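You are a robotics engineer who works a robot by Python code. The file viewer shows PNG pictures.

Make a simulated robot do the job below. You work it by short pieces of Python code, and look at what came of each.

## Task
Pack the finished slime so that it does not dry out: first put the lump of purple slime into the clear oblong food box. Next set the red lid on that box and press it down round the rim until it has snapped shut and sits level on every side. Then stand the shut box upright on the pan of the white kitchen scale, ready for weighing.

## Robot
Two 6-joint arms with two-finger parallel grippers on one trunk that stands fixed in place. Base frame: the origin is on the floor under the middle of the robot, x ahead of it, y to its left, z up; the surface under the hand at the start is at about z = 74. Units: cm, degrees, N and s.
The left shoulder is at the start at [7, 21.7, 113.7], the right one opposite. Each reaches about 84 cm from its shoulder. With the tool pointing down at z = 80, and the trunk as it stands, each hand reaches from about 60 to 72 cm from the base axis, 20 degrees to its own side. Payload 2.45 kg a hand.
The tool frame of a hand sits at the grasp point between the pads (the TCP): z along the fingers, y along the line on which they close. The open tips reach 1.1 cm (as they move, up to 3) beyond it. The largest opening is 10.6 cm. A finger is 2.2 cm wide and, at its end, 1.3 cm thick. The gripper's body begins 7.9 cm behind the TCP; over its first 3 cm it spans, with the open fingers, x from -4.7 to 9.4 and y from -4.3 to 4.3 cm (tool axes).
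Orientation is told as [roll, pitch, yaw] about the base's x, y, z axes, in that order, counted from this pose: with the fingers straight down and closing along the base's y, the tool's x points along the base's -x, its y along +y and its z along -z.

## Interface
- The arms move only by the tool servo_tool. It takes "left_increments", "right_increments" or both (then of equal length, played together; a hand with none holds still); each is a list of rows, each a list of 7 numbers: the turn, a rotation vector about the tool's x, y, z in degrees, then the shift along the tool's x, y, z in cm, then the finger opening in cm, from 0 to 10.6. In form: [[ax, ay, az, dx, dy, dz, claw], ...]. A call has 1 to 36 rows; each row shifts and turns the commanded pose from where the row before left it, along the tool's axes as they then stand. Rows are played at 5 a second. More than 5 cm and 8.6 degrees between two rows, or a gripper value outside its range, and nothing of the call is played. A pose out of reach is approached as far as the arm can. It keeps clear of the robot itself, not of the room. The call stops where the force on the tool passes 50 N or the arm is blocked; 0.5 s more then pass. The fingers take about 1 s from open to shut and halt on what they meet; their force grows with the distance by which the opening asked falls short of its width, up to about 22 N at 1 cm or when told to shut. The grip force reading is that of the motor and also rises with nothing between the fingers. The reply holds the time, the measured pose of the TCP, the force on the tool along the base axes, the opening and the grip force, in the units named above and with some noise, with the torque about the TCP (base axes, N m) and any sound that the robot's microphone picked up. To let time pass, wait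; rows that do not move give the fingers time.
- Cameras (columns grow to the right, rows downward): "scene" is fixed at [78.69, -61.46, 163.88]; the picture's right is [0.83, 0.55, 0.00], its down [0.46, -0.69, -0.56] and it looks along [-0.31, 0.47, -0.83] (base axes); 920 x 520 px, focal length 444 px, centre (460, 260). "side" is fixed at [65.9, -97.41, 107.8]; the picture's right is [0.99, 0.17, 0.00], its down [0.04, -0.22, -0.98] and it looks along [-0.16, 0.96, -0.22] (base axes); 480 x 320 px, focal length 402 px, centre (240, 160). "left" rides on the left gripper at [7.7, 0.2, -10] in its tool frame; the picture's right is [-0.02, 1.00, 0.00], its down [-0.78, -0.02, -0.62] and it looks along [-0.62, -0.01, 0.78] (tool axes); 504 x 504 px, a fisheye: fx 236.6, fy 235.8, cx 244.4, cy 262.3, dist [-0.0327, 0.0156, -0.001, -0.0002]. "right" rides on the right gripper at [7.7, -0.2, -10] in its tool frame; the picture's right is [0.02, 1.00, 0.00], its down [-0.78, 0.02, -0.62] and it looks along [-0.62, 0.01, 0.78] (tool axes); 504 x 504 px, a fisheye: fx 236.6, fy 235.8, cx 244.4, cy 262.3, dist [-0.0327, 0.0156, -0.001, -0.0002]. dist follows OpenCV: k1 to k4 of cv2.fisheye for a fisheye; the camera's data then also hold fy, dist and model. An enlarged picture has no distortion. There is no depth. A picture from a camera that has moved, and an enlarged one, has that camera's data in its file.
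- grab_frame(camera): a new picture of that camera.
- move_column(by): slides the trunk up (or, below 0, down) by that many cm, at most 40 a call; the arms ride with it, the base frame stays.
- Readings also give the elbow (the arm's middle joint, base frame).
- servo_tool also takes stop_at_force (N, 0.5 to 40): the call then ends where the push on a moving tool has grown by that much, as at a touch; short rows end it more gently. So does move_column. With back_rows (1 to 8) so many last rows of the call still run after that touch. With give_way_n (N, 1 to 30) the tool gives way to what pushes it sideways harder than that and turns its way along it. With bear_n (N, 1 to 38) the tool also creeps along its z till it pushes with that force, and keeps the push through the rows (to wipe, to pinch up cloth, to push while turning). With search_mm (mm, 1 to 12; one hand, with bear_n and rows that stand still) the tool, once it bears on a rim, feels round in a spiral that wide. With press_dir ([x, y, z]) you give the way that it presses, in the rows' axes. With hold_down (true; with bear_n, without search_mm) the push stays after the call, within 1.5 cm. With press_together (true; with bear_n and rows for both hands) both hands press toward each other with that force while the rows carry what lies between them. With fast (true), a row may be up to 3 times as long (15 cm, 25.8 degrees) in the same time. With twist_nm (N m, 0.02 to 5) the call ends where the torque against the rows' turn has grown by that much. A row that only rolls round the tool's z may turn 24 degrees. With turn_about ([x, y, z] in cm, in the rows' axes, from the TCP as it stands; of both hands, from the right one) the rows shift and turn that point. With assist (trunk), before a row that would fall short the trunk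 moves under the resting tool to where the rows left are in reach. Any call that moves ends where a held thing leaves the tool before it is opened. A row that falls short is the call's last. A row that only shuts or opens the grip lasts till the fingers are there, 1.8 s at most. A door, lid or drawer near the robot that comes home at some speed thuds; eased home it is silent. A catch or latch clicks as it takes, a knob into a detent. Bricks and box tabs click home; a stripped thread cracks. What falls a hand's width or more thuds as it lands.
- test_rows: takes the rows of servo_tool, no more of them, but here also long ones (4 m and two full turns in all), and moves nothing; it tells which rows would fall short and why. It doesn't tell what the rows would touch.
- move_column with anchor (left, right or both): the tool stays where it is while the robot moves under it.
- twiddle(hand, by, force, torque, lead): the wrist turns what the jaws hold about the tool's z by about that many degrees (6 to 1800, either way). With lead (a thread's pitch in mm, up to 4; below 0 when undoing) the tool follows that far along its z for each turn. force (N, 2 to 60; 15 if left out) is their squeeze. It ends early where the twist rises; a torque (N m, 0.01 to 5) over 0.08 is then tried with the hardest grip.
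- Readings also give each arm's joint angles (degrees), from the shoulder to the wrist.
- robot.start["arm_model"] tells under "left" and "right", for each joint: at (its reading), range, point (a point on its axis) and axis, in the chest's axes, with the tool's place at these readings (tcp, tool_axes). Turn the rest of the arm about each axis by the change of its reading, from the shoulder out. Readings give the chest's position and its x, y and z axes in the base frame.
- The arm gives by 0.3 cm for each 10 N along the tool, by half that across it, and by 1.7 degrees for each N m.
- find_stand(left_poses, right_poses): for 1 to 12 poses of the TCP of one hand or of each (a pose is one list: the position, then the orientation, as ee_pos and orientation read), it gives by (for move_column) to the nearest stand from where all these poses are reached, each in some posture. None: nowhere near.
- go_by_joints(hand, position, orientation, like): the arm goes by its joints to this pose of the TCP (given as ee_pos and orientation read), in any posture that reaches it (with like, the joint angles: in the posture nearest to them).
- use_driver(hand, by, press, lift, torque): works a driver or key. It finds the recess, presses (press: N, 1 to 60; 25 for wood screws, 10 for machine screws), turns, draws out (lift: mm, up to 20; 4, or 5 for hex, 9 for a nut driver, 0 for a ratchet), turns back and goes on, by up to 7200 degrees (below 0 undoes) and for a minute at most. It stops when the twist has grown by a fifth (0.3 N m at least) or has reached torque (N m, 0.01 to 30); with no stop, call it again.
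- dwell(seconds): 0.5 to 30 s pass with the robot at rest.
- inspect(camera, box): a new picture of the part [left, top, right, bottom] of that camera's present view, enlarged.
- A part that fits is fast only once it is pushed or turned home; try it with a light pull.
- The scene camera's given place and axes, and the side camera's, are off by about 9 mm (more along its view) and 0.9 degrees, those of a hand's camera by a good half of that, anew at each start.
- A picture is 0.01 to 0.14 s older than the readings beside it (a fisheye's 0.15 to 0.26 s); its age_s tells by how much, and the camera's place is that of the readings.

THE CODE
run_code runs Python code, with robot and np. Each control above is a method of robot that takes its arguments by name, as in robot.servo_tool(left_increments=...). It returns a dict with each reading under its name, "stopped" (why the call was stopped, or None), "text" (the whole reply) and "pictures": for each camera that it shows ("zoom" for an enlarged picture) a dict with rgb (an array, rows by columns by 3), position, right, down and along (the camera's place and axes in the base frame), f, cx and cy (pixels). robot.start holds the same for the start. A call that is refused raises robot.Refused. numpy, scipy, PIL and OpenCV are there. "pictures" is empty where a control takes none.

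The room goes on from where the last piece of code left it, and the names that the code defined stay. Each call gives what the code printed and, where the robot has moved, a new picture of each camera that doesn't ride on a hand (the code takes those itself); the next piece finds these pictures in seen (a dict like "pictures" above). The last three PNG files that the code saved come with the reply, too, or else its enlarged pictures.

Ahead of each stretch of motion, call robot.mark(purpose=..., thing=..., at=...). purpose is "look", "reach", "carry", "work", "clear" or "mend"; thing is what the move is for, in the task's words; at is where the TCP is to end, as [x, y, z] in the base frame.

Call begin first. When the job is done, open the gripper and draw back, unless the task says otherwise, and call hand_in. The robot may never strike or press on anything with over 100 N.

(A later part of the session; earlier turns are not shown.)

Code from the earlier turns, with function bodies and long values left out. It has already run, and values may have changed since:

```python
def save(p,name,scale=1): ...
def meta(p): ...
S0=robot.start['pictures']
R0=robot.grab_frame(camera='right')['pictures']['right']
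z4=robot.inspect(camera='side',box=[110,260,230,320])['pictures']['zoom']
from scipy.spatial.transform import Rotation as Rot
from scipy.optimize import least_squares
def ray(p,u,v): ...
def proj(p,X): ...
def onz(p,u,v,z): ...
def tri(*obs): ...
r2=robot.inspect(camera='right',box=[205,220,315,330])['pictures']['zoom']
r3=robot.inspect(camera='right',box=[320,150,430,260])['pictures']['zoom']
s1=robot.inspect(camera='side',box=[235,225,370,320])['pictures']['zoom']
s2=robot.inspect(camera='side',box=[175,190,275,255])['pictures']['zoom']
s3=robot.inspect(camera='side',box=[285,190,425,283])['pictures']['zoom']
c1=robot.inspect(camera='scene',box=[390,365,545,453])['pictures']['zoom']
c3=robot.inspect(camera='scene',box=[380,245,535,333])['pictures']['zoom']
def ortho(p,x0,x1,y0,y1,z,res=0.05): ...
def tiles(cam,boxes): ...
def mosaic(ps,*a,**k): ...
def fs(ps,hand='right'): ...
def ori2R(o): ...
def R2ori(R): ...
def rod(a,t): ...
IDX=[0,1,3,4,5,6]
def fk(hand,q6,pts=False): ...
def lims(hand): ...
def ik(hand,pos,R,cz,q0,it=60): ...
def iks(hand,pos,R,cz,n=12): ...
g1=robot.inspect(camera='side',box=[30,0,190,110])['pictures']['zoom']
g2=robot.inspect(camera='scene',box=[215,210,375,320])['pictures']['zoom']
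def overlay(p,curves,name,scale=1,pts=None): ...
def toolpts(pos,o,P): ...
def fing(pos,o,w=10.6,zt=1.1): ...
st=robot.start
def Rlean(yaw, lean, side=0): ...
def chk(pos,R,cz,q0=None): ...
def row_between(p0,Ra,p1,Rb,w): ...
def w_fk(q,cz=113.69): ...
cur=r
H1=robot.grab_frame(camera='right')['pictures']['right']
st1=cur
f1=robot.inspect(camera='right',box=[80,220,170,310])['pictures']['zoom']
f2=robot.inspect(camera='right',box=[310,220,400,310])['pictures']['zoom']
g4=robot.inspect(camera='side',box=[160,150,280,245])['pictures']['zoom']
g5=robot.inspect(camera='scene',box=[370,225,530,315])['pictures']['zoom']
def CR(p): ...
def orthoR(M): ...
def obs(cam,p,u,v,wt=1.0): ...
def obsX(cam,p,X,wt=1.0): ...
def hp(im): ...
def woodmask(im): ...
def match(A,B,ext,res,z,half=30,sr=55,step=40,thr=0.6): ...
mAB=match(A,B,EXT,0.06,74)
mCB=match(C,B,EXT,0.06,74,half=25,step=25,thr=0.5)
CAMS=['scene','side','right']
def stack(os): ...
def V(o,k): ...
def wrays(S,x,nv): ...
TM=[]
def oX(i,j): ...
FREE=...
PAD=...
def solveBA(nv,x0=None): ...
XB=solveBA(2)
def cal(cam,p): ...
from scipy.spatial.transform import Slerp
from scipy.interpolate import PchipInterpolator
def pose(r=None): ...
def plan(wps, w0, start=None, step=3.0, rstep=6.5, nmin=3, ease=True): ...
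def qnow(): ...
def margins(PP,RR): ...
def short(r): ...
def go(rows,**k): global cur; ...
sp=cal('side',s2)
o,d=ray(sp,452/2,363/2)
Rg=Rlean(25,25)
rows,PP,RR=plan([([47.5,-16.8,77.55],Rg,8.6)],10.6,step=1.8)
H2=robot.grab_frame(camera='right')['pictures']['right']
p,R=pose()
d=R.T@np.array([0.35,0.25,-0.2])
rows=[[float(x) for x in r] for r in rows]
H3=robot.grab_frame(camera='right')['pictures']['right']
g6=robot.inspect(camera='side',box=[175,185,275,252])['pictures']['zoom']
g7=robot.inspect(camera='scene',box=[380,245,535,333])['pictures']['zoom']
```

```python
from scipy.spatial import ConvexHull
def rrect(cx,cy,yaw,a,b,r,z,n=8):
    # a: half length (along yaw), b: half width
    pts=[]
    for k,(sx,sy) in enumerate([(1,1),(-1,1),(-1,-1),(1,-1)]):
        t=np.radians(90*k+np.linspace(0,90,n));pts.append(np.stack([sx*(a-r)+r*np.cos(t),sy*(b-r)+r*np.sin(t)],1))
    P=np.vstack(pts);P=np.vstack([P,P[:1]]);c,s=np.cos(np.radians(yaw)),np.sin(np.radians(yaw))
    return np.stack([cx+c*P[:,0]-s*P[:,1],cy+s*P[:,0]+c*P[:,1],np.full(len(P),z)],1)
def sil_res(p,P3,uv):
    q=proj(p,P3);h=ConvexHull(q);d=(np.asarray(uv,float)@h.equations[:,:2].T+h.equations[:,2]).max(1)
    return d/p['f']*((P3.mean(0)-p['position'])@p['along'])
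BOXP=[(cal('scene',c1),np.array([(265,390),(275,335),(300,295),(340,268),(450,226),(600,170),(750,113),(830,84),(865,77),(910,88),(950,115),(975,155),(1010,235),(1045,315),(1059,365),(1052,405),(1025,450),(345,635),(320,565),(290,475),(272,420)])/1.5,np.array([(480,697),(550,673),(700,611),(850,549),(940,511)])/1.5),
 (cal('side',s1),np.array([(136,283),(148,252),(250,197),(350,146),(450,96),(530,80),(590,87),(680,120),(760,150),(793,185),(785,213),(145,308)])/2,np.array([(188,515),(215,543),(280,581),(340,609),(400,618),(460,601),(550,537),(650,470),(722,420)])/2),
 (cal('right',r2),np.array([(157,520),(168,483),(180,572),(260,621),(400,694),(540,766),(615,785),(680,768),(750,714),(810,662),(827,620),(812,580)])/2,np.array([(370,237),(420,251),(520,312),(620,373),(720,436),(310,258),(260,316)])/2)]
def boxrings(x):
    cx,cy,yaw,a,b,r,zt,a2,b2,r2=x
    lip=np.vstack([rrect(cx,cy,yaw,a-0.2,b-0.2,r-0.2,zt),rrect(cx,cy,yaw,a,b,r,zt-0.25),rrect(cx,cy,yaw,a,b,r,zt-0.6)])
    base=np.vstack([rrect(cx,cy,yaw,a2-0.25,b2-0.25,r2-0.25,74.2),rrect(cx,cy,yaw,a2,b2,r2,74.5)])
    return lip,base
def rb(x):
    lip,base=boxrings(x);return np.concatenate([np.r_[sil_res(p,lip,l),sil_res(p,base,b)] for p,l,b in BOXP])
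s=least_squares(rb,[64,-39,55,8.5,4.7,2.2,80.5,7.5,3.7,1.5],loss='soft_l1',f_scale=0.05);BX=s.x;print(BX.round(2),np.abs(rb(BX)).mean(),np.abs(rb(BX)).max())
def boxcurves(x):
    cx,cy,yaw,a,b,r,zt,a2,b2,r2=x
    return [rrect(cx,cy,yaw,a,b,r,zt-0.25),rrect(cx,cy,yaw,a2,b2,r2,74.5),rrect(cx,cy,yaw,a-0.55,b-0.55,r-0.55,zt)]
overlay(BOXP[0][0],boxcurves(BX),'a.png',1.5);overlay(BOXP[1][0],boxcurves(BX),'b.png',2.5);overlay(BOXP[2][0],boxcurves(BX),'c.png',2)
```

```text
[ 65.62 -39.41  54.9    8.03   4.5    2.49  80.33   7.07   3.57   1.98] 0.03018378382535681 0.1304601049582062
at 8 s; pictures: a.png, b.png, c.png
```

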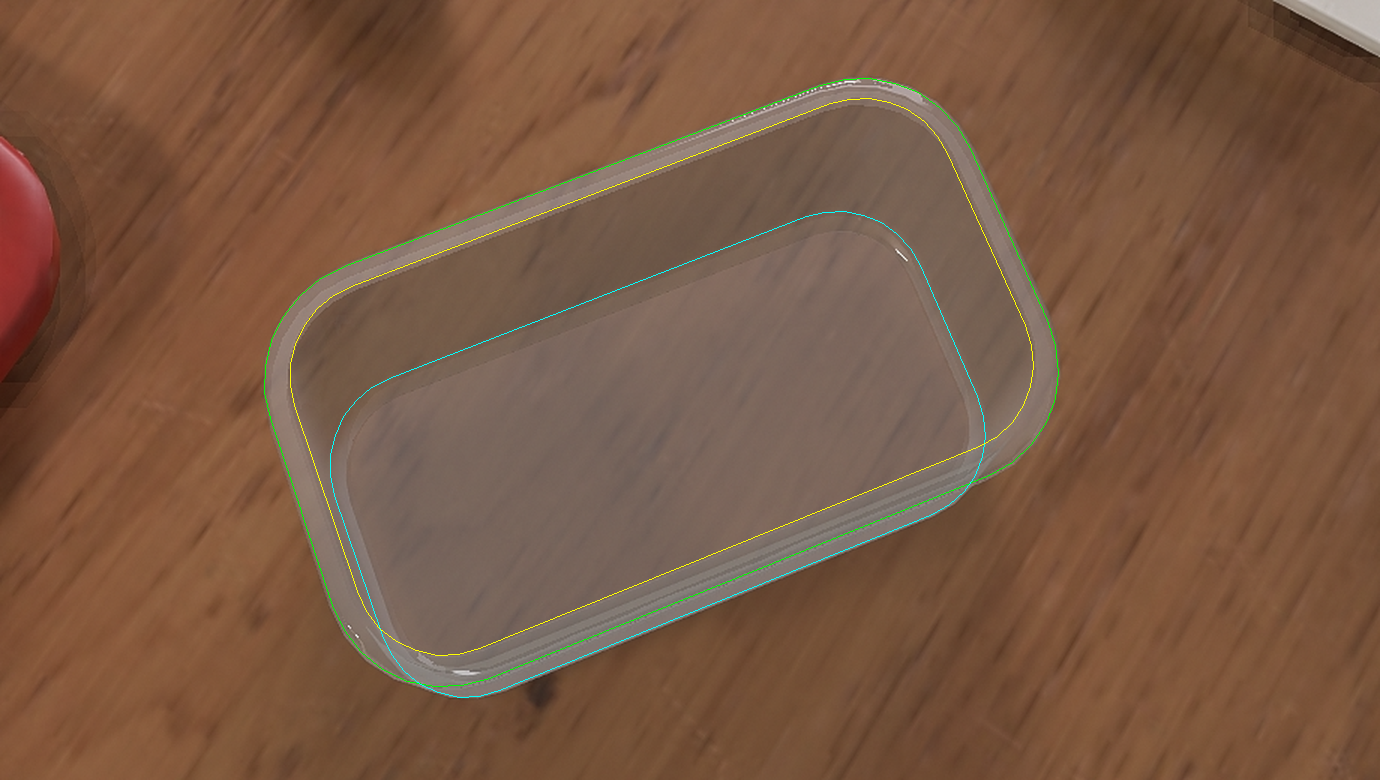

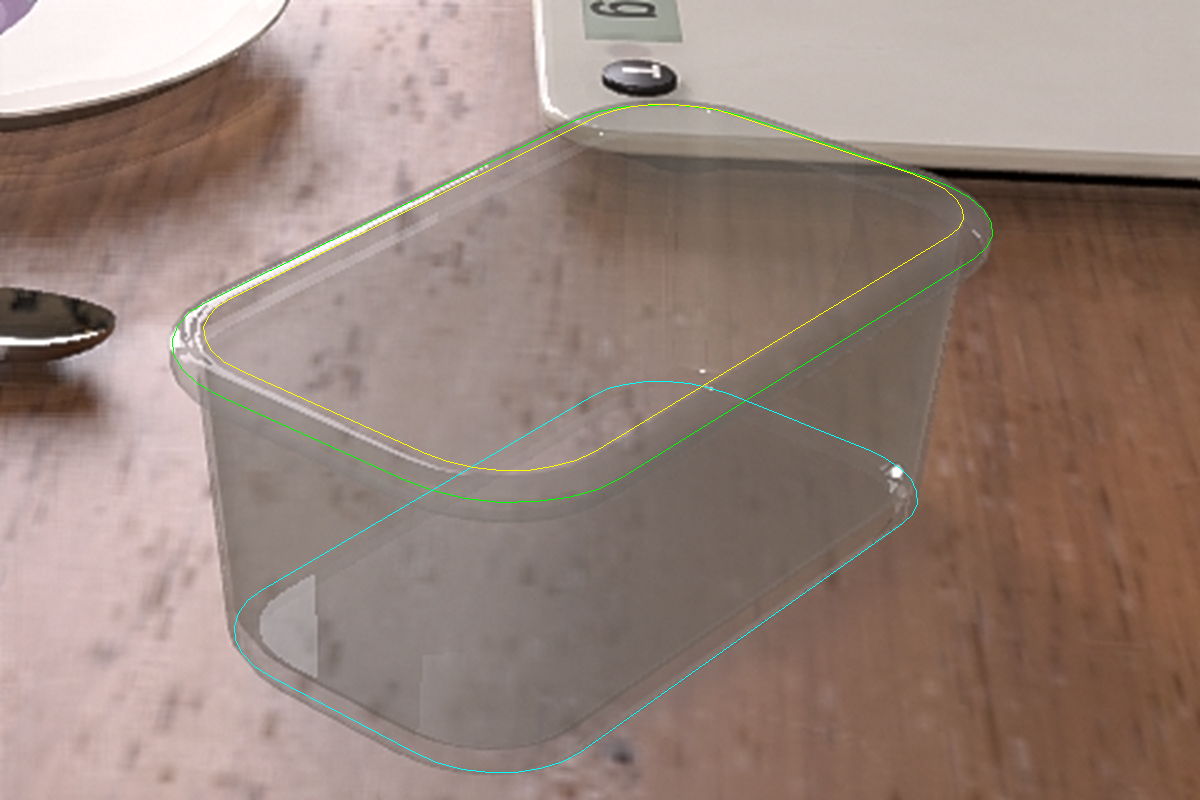

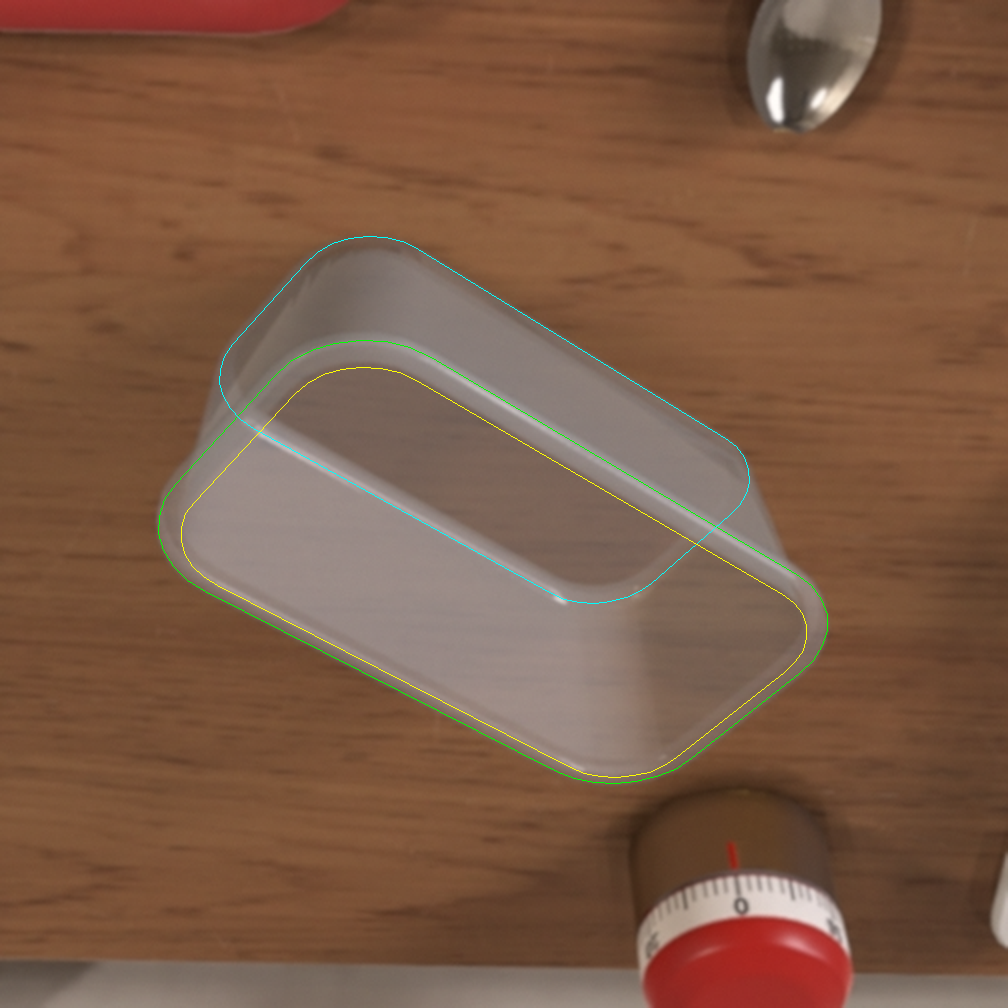

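```python
robot.mark(purpose='carry',thing='lump of purple slime',at=[65.25,-39.15,77.6])
p,R=pose()
rows,PP,RR=plan([(p+[0.5,-0.4,3.8],R,5.0)],5.0,step=1.6)
rows=[[0,0,0,0,0,0,5.0]]+rows
print(margins(PP,RR))
r=go(rows)
H4=robot.grab_frame(camera='right')['pictures']['right']
g6=robot.inspect(camera='side',box=[165,170,285,250])['pictures']['zoom']
save(H4,'a.png',1.5);save(g6,'b.png',2)
```

```text
([(18, 0.0), (17, 0.0), (16, 0.0), (14, 0.0), (12, 0.0), (11, 0.0)], array([   5.,   -3.,  122.,    8., -104.,  -22.]))
{'stopped': 'stopped in row 6 (right hand): the held thing left the tool; the commanded pose is now the measured one', 't': 10.3, 'right_ee_pos': [48.41, -17.0, 81.04], 'right_orientation': [0.0, -24.9, 25.2], 'right_force': [-0.3, 0.4, -0.5], 'right_moment': [0.01, 0.0, -0.01], 'right_width': 4.92, 'right_finger_force': 0.0, 'right_joint angles': [4.3, -2.8, 0.0, 121.9, 7.9, -103.3, -22.1], 'right_elbow': [12.23, -20.13, 84.47], "right joints allow a turn about the tool's z of": [190.0, -150.0], 'chest position': [0.24, 0.08, 113.53]}
>> right joints allow a turn about the tool's z of: [190.0, -150.0]
>> stopped in row 6 (right hand): the held thing left the tool; the commanded pose is now the measured one
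at 10 s; pictures: scene, side, a.png, b.png
```

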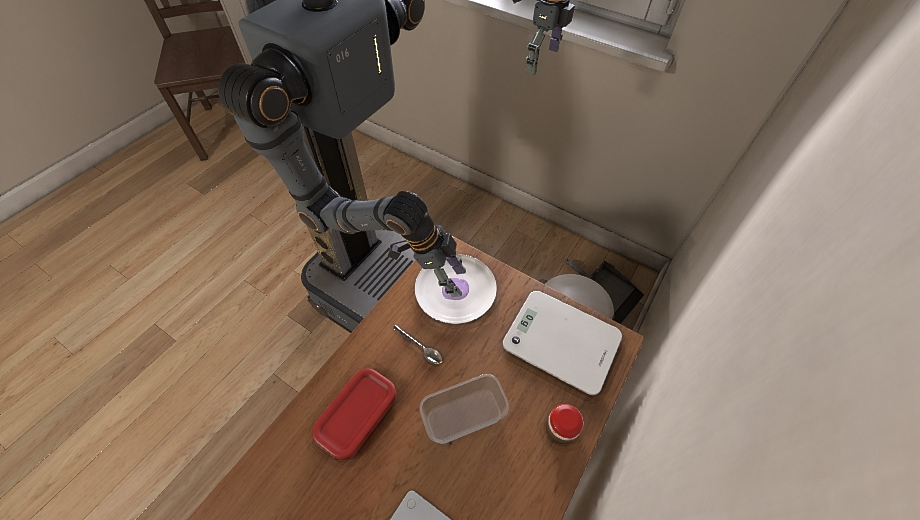

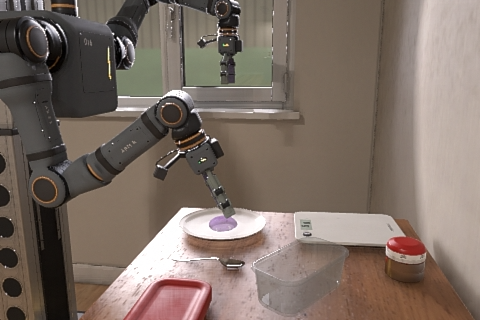

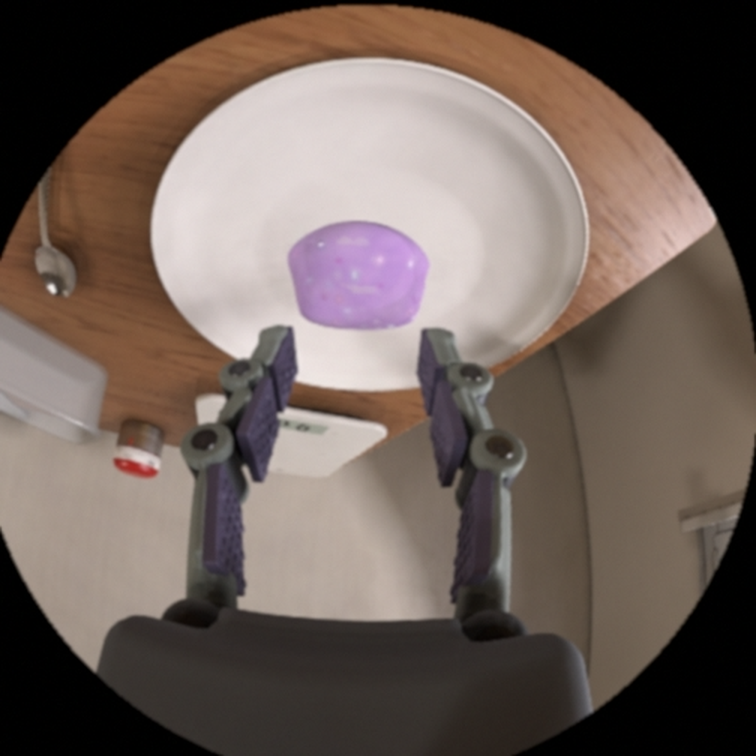

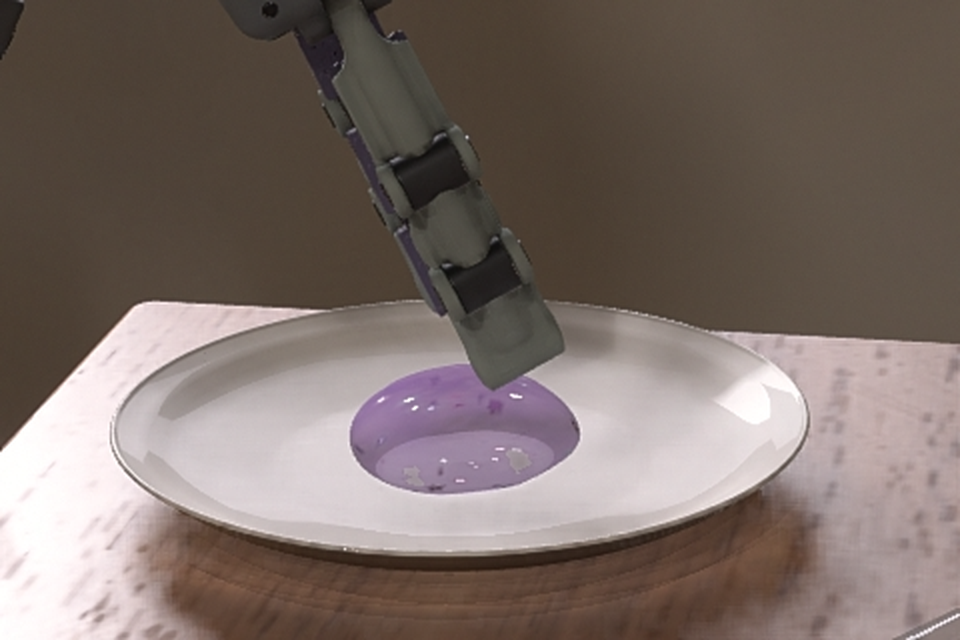

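```python
g7=robot.inspect(camera='scene',box=[380,245,535,333])['pictures']['zoom']
h4=robot.inspect(camera='right',box=[180,125,300,245])['pictures']['zoom']
l4=robot.inspect(camera='left',box=[15,185,80,250])['pictures']['zoom']
save(g7,'a.png',1.5);save(h4,'b.png',2);save(l4,'c.png',1.5)
st4=cur
```

```text
at 10 s; pictures: a.png, b.png, c.png
```

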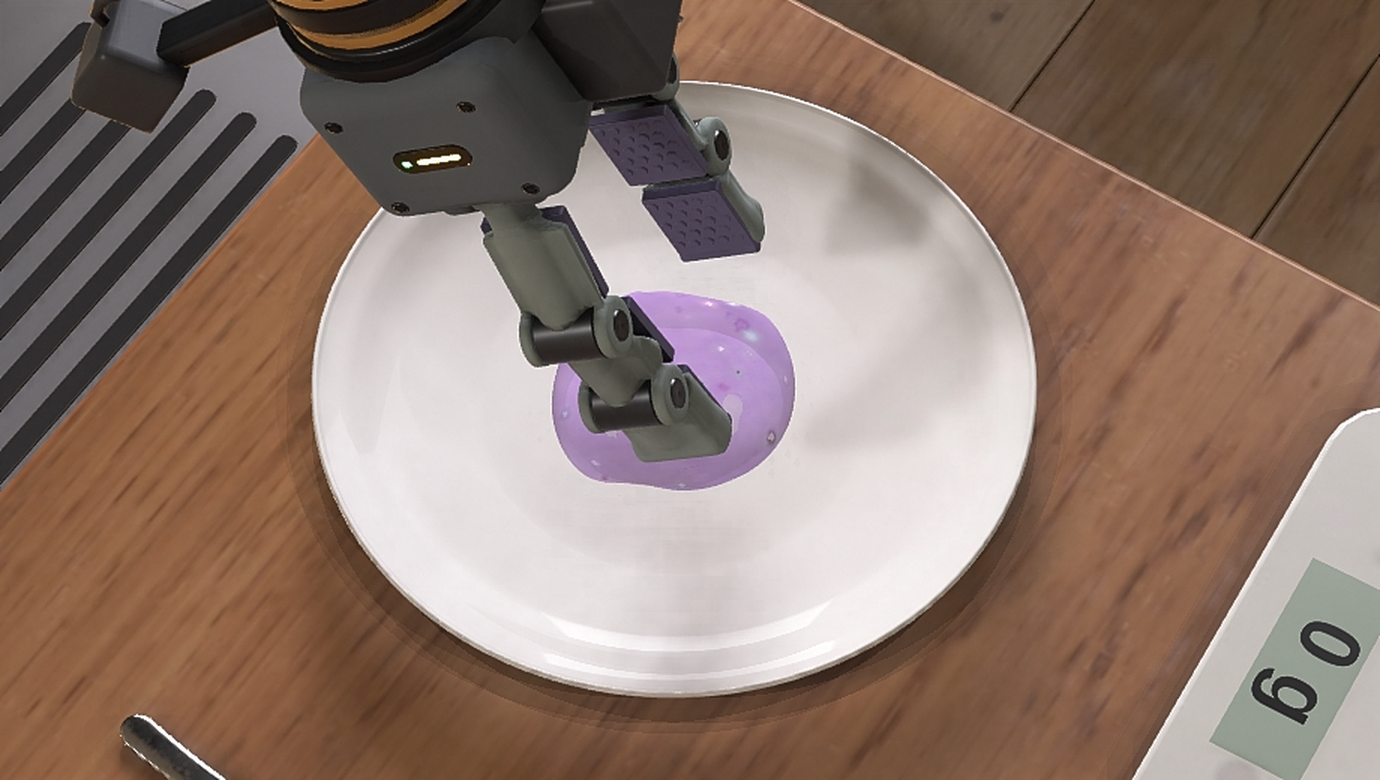

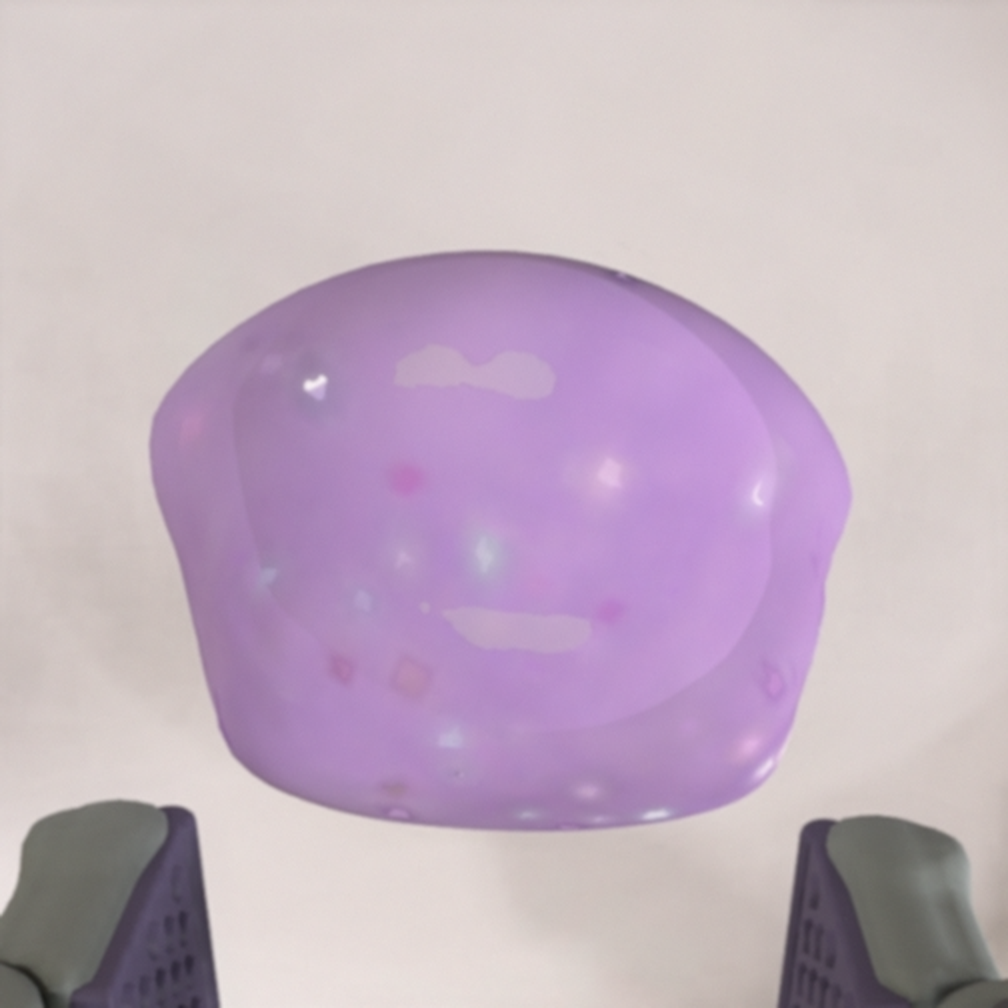

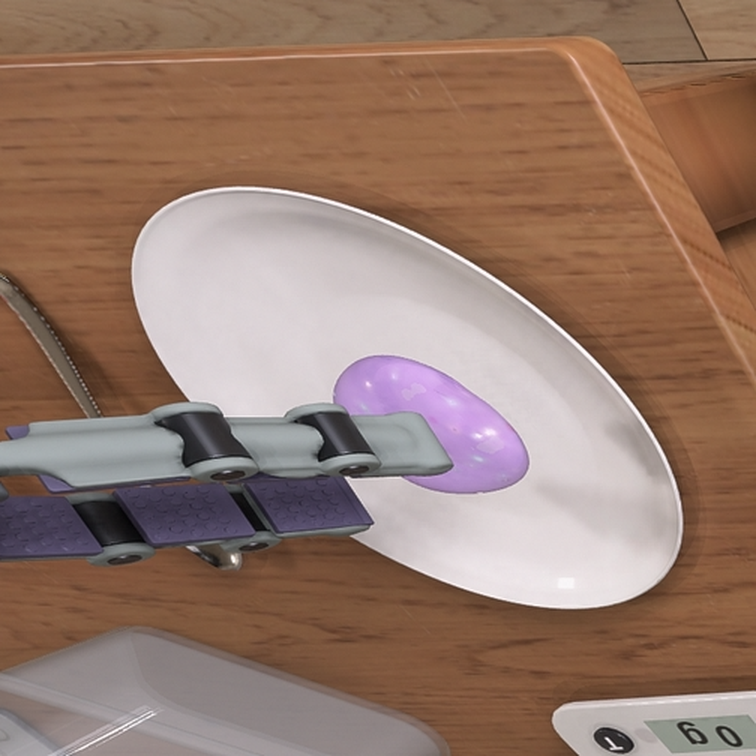

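```python
sc,e=tri((cal('scene',g7),674/1.5,390/1.5),(cal('side',g6),465/2,428/2),(cal('right',h4),497/2,545/2));print(sc,e)
u=np.array([np.cos(np.radians(25)),np.sin(np.radians(25)),0])
tg=np.array([sc[0],sc[1],77.6])-0.3*u
p,R=pose()
rows,PP,RR=plan([((p+tg)/2+[0,0,0.7],Rlean(25,20),7.0),(tg,Rlean(25,11),7.0)],7.0,step=1.5,rstep=4)
print(tg,len(rows),margins(PP,RR))
Rf=RR[-1];up=Rf.T@np.array([0,0,0.04])
rows+=[[0,0,0,*map(float,up),w] for w in (6.0,5.0,4.2,3.5)]+[[0,0,0,0,0,0,3.5]]
t=robot.test_rows(right_increments=rows)['text'];print(t)
if 'every row' in t:
    robot.mark(purpose='mend',thing='lump of purple slime',at=[float(x) for x in tg])
    r=go(rows)
    H5=robot.grab_frame(camera='right')['pictures']['right']
    g6=robot.inspect(camera='side',box=[175,185,275,252])['pictures']['zoom']
    g7=robot.inspect(camera='scene',box=[380,245,535,333])['pictures']['zoom']
    h5=robot.inspect(camera='right',box=[170,160,310,300])['pictures']['zoom']
    save(h5,'a.png',2);save(g6,'b.png',2.5);save(g7,'c.png',1.5)
```

```text
[ 48.4  -16.88  75.75] [0.14, 0.21, 0.32]
[ 48.12810766 -17.00678548  77.6       ] 6 ([(12, 0.0), (11, 0.0), (9, 0.0), (7, 0.0), (6, 0.0), (5, 0.0), (4, 0.0)], array([  10.,   -8.,  111.,   -4., -111.,  -26.]))
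every row is in reach
{'stopped': None, 't': 13.5, 'right_ee_pos': [48.22, -16.93, 77.8], 'right_orientation': [-0.2, -10.8, 25.3], 'right_force': [-0.5, 0.8, 0.4], 'right_moment': [0.04, 0.0, 0.0], 'right_width': 3.54, 'right_finger_force': 2.1, 'right_joint angles': [10.2, -7.9, 0.0, 111.0, -3.6, -111.0, -26.0], 'right_elbow': [15.25, -17.4, 85.0], "right joints allow a turn about the tool's z of": [190.0, -140.0], 'chest position': [0.24, 0.1, 113.53]}
>> right joints allow a turn about the tool's z of: [190.0, -140.0]
at 14 s; pictures: scene, side, a.png, b.png, c.png
```

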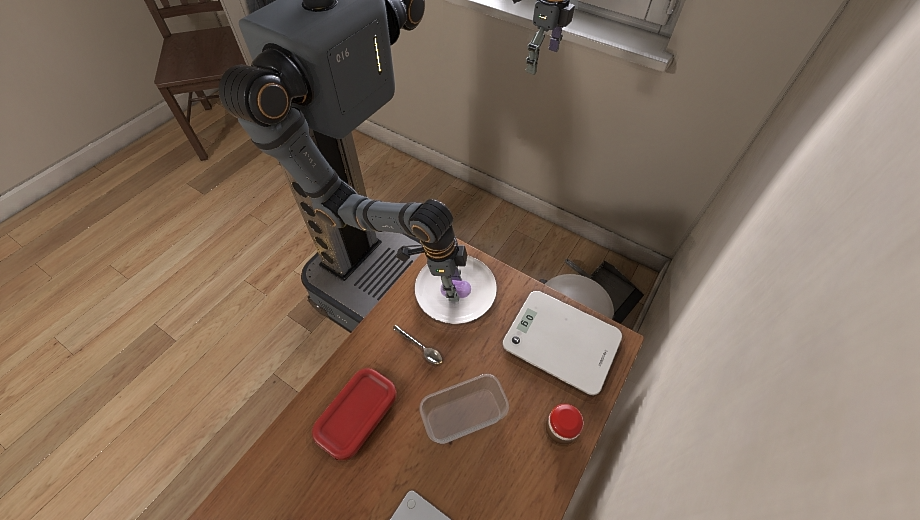

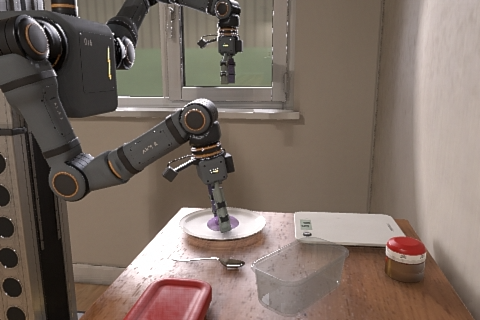

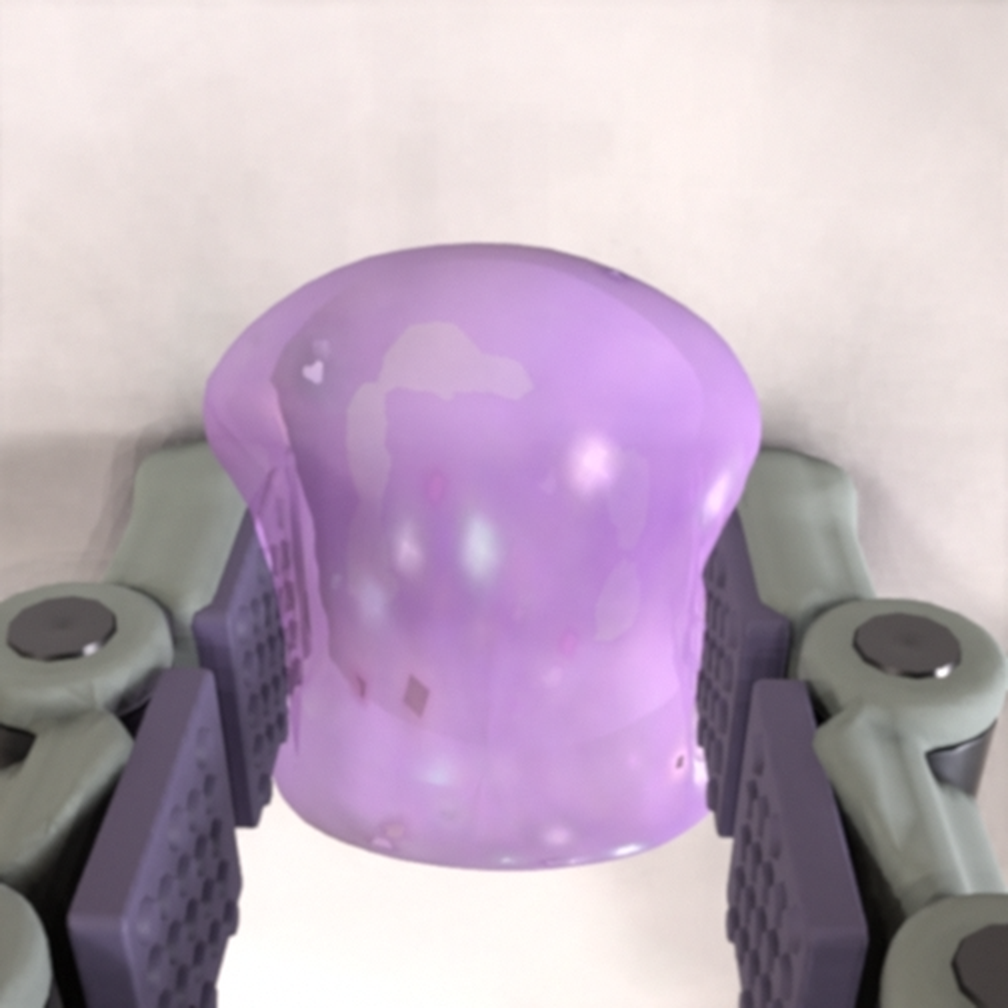

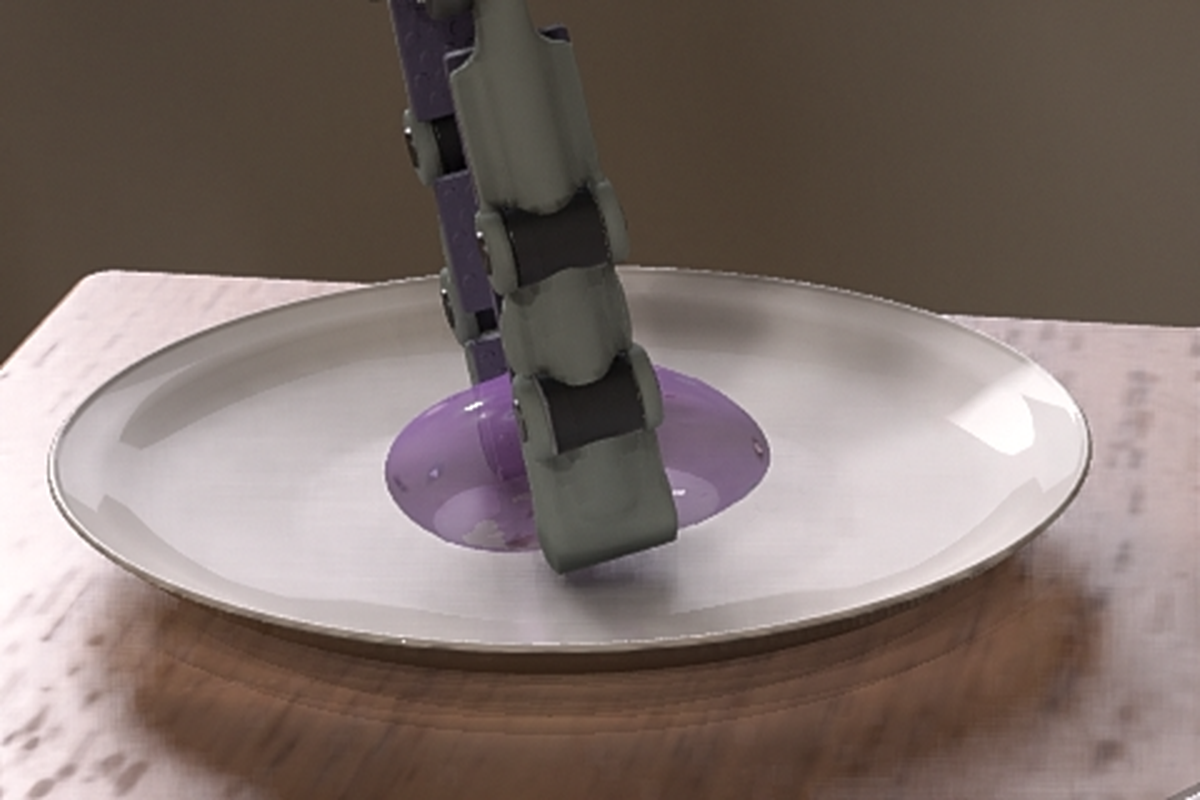

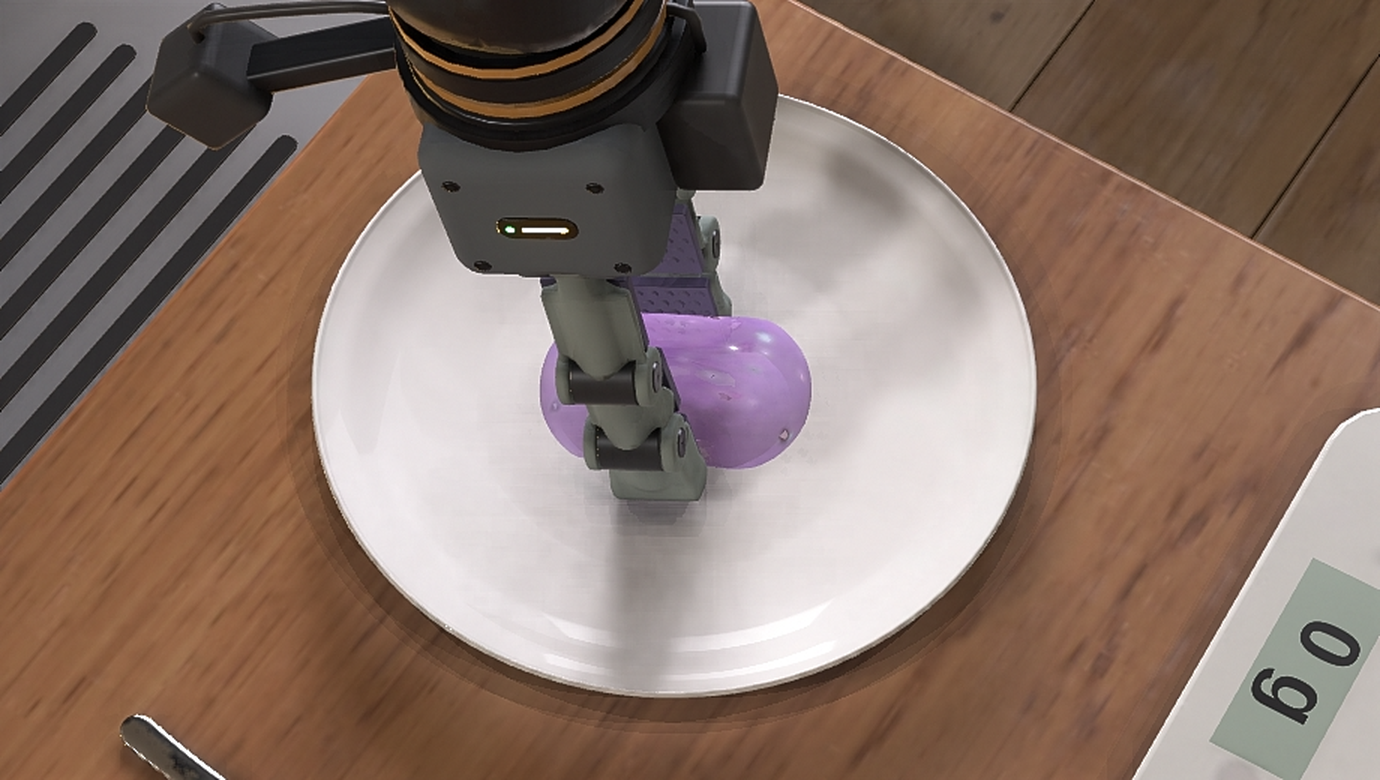

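```python
robot.mark(purpose='carry',thing='lump of purple slime',at=[65.25,-39.15,77.8])
p,R=pose()
rows,PP,RR=plan([(p+[0.05,0,1.0],Rlean(25,12),3.0),(p+[0.6,-0.3,3.0],Rlean(24,17),2.8)],3.2,step=0.7)
print(len(rows),margins(PP,RR),[round(r[6],2) for r in rows])
t=robot.test_rows(right_increments=rows)['text'];print(t)
if 'every row' in t:
    r=go(rows)
    g6=robot.inspect(camera='side',box=[175,180,275,247])['pictures']['zoom']
    h5=robot.inspect(camera='right',box=[170,160,310,300])['pictures']['zoom']
    g7=robot.inspect(camera='scene',box=[380,245,535,333])['pictures']['zoom']
    save(h5,'a.png',2);save(g6,'b.png',2.5);save(g7,'c.png',1.5)
```

```text
7 ([(4, 0.0), (4, 0.0), (3, 0.0), (3, 0.0), (4, 0.0), (4, 0.0), (4, 0.0), (4, 0.0)], array([  10.,   -6.,  116.,    1., -111.,  -23.])) [3.15, 3.06, 2.98, 2.92, 2.87, 2.82, 2.8]
every row is in reach
{'stopped': None, 't': 15.7, 'right_ee_pos': [48.83, -17.29, 80.74], 'right_orientation': [0.3, -17.1, 23.5], 'right_force': [0.5, 0.3, -0.5], 'right_moment': [-0.02, 0.01, -0.03], 'right_width': 2.79, 'right_finger_force': 1.1, 'right_joint angles': [9.9, -5.1, 0.0, 116.4, 2.1, -110.4, -22.3], 'right_elbow': [15.05, -19.23, 84.99], "right joints allow a turn about the tool's z of": [190.0, -150.0], 'chest position': [0.25, 0.08, 113.53]}
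>> right joints allow a turn about the tool's z of: [190.0, -150.0]
at 16 s; pictures: scene, side, a.png, b.png, c.png
```

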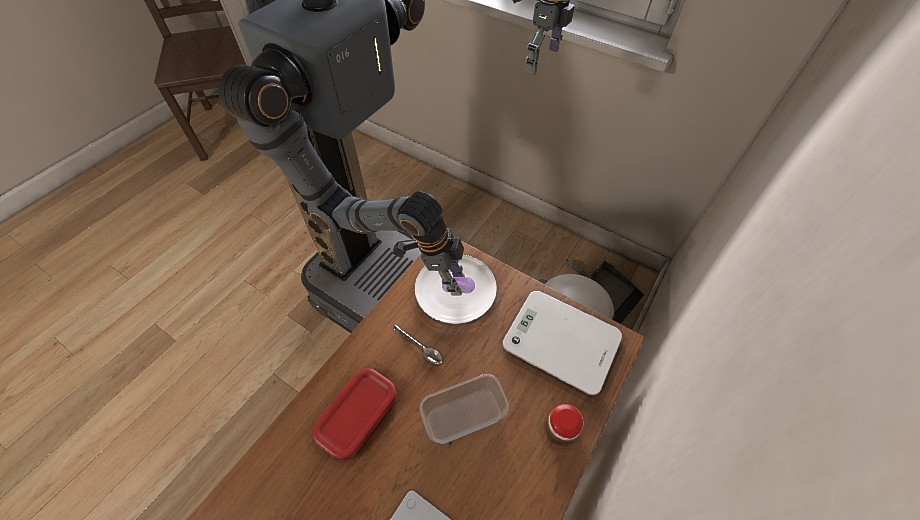

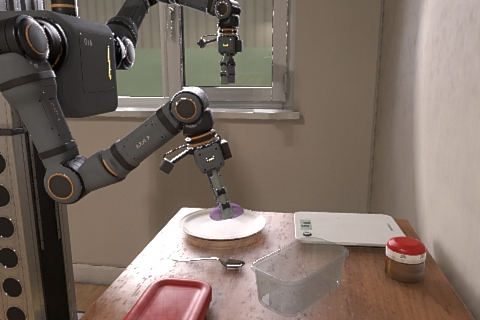

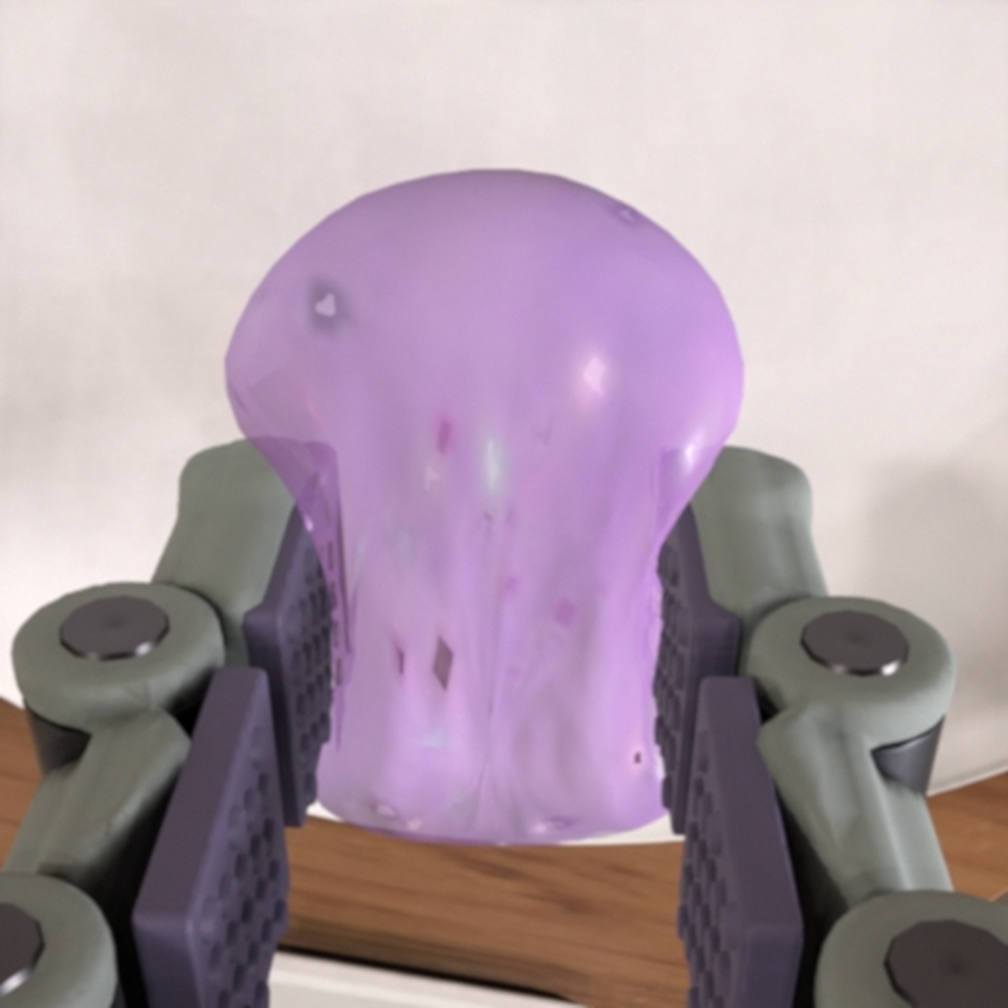

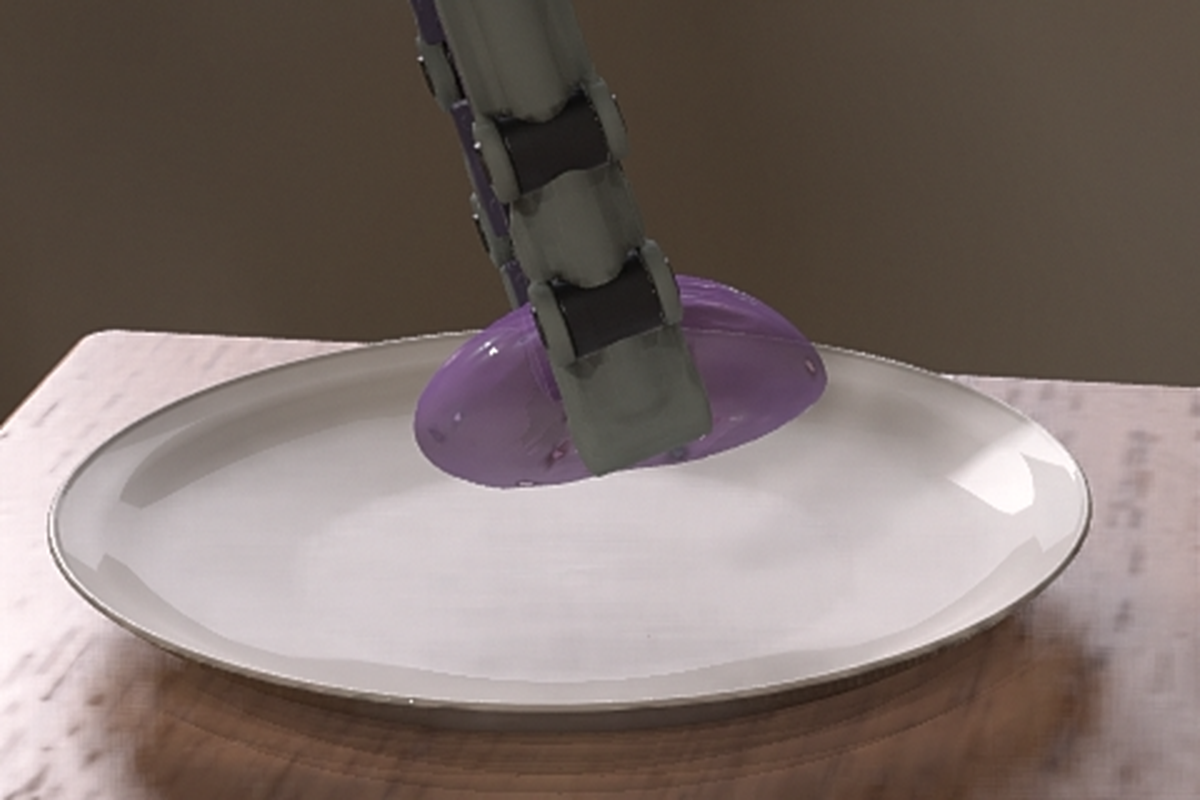

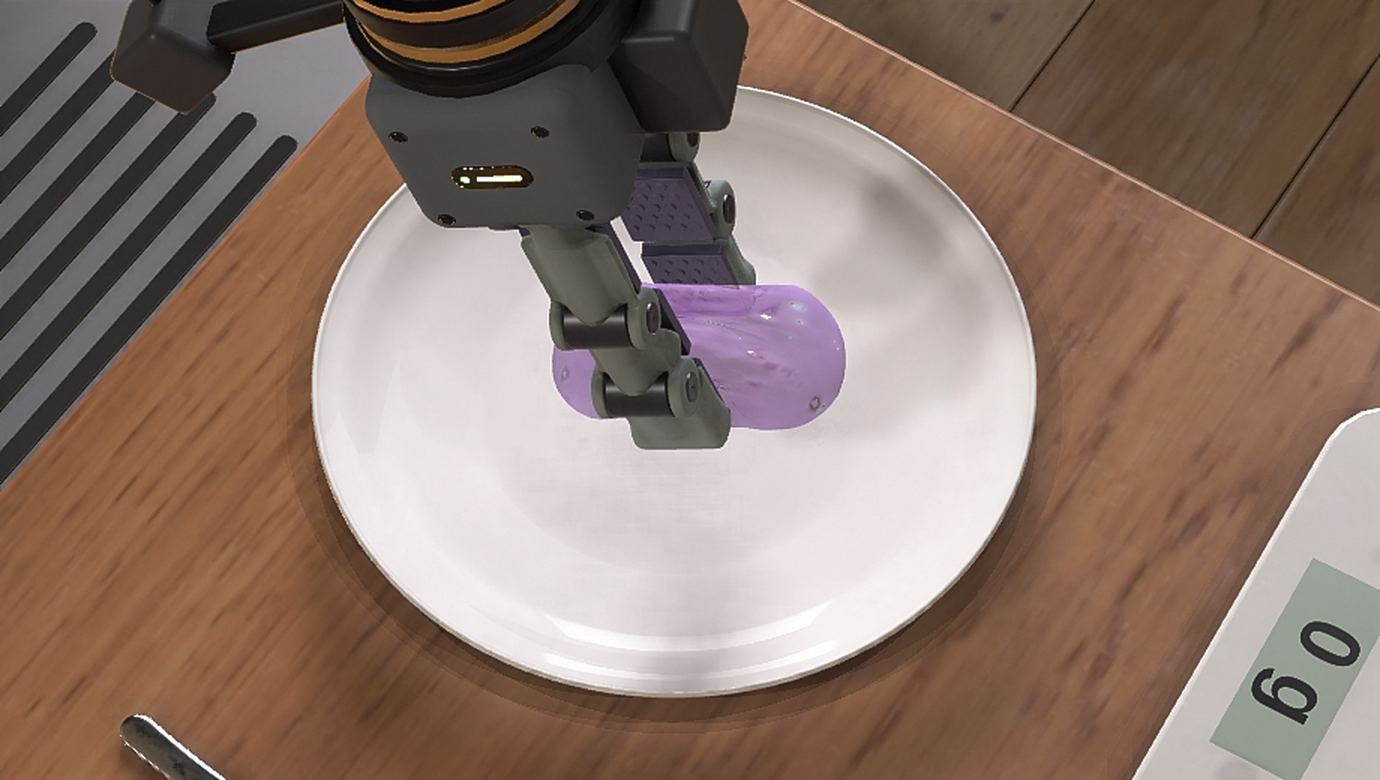

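```python
p,R=pose()
rows,PP,RR=plan([([52.0,-20.5,83.6],Rlean(19,22),2.7),([58.5,-30,85.6],Rlean(12,20),2.55),([64.3,-38.2,85.3],Rlean(6,12),2.45),([65.35,-39.4,84.0],Rlean(5,10),2.4)],2.8,step=2.9)
print(len(rows),margins(PP,RR));print(PP.round(1))
t=robot.test_rows(right_increments=rows)['text'];print(t)
if 'every row' in t:
    r=go(rows)
    g6=robot.inspect(camera='side',box=[235,205,385,320])['pictures']['zoom']
    H6=robot.grab_frame(camera='right')['pictures']['right'];st6=cur
    g7=robot.inspect(camera='scene',box=[390,365,545,453])['pictures']['zoom']
    overlay(cal('right',H6),boxcurves(BX),'a.png',2);overlay(cal('side',g6),boxcurves(BX),'b.png',2.5);overlay(cal('scene',g7),boxcurves(BX),'c.png',1.5)
```

```text
13 ([(5, 0.0), (5, 0.0), (5, 0.0), (7, 0.0), (7, 0.0), (8, 0.0), (9, 0.0), (10, 0.0), (11, 0.0), (11, 0.0), (12, 0.0), (14, 0.0), (16, 0.0), (18, 0.0)], array([ 52.,  21.,  53.,  16., -97., -17.]))
[[ 48.8 -17.3  80.7]
 [ 49.4 -17.8  81.4]
 [ 50.7 -19.   82.6]
 [ 52.2 -20.7  83.7]
 [ 53.6 -22.6  84.3]
 [ 55.  -24.7  84.9]
 [ 56.4 -26.8  85.3]
 [ 57.8 -29.   85.6]
 [ 59.3 -31.1  85.6]
 [ 60.8 -33.4  85.6]
 [ 62.3 -35.5  85.5]
 [ 63.8 -37.5  85.4]
 [ 64.8 -38.8  84.8]
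 [ 65.3 -39.4  84. ]]
every row is in reach
{'stopped': None, 't': 19.6, 'right_ee_pos': [65.28, -39.35, 83.98], 'right_orientation': [0.1, -10.3, 5.3], 'right_force': [0.5, 0.2, -0.5], 'right_moment': [0.0, 0.02, 0.02], 'right_width': 2.13, 'right_finger_force': 0.7, 'right_joint angles': [51.1, 21.0, 0.0, 55.3, 16.9, -98.0, -16.9], 'right_elbow': [30.38, -32.39, 98.22], "right joints allow a turn about the tool's z of": [190.0, -150.0], 'chest position': [0.39, 0.04, 113.64]}
>> right joints allow a turn about the tool's z of: [190.0, -150.0]
at 20 s; pictures: scene, side, a.png, b.png, c.png
```

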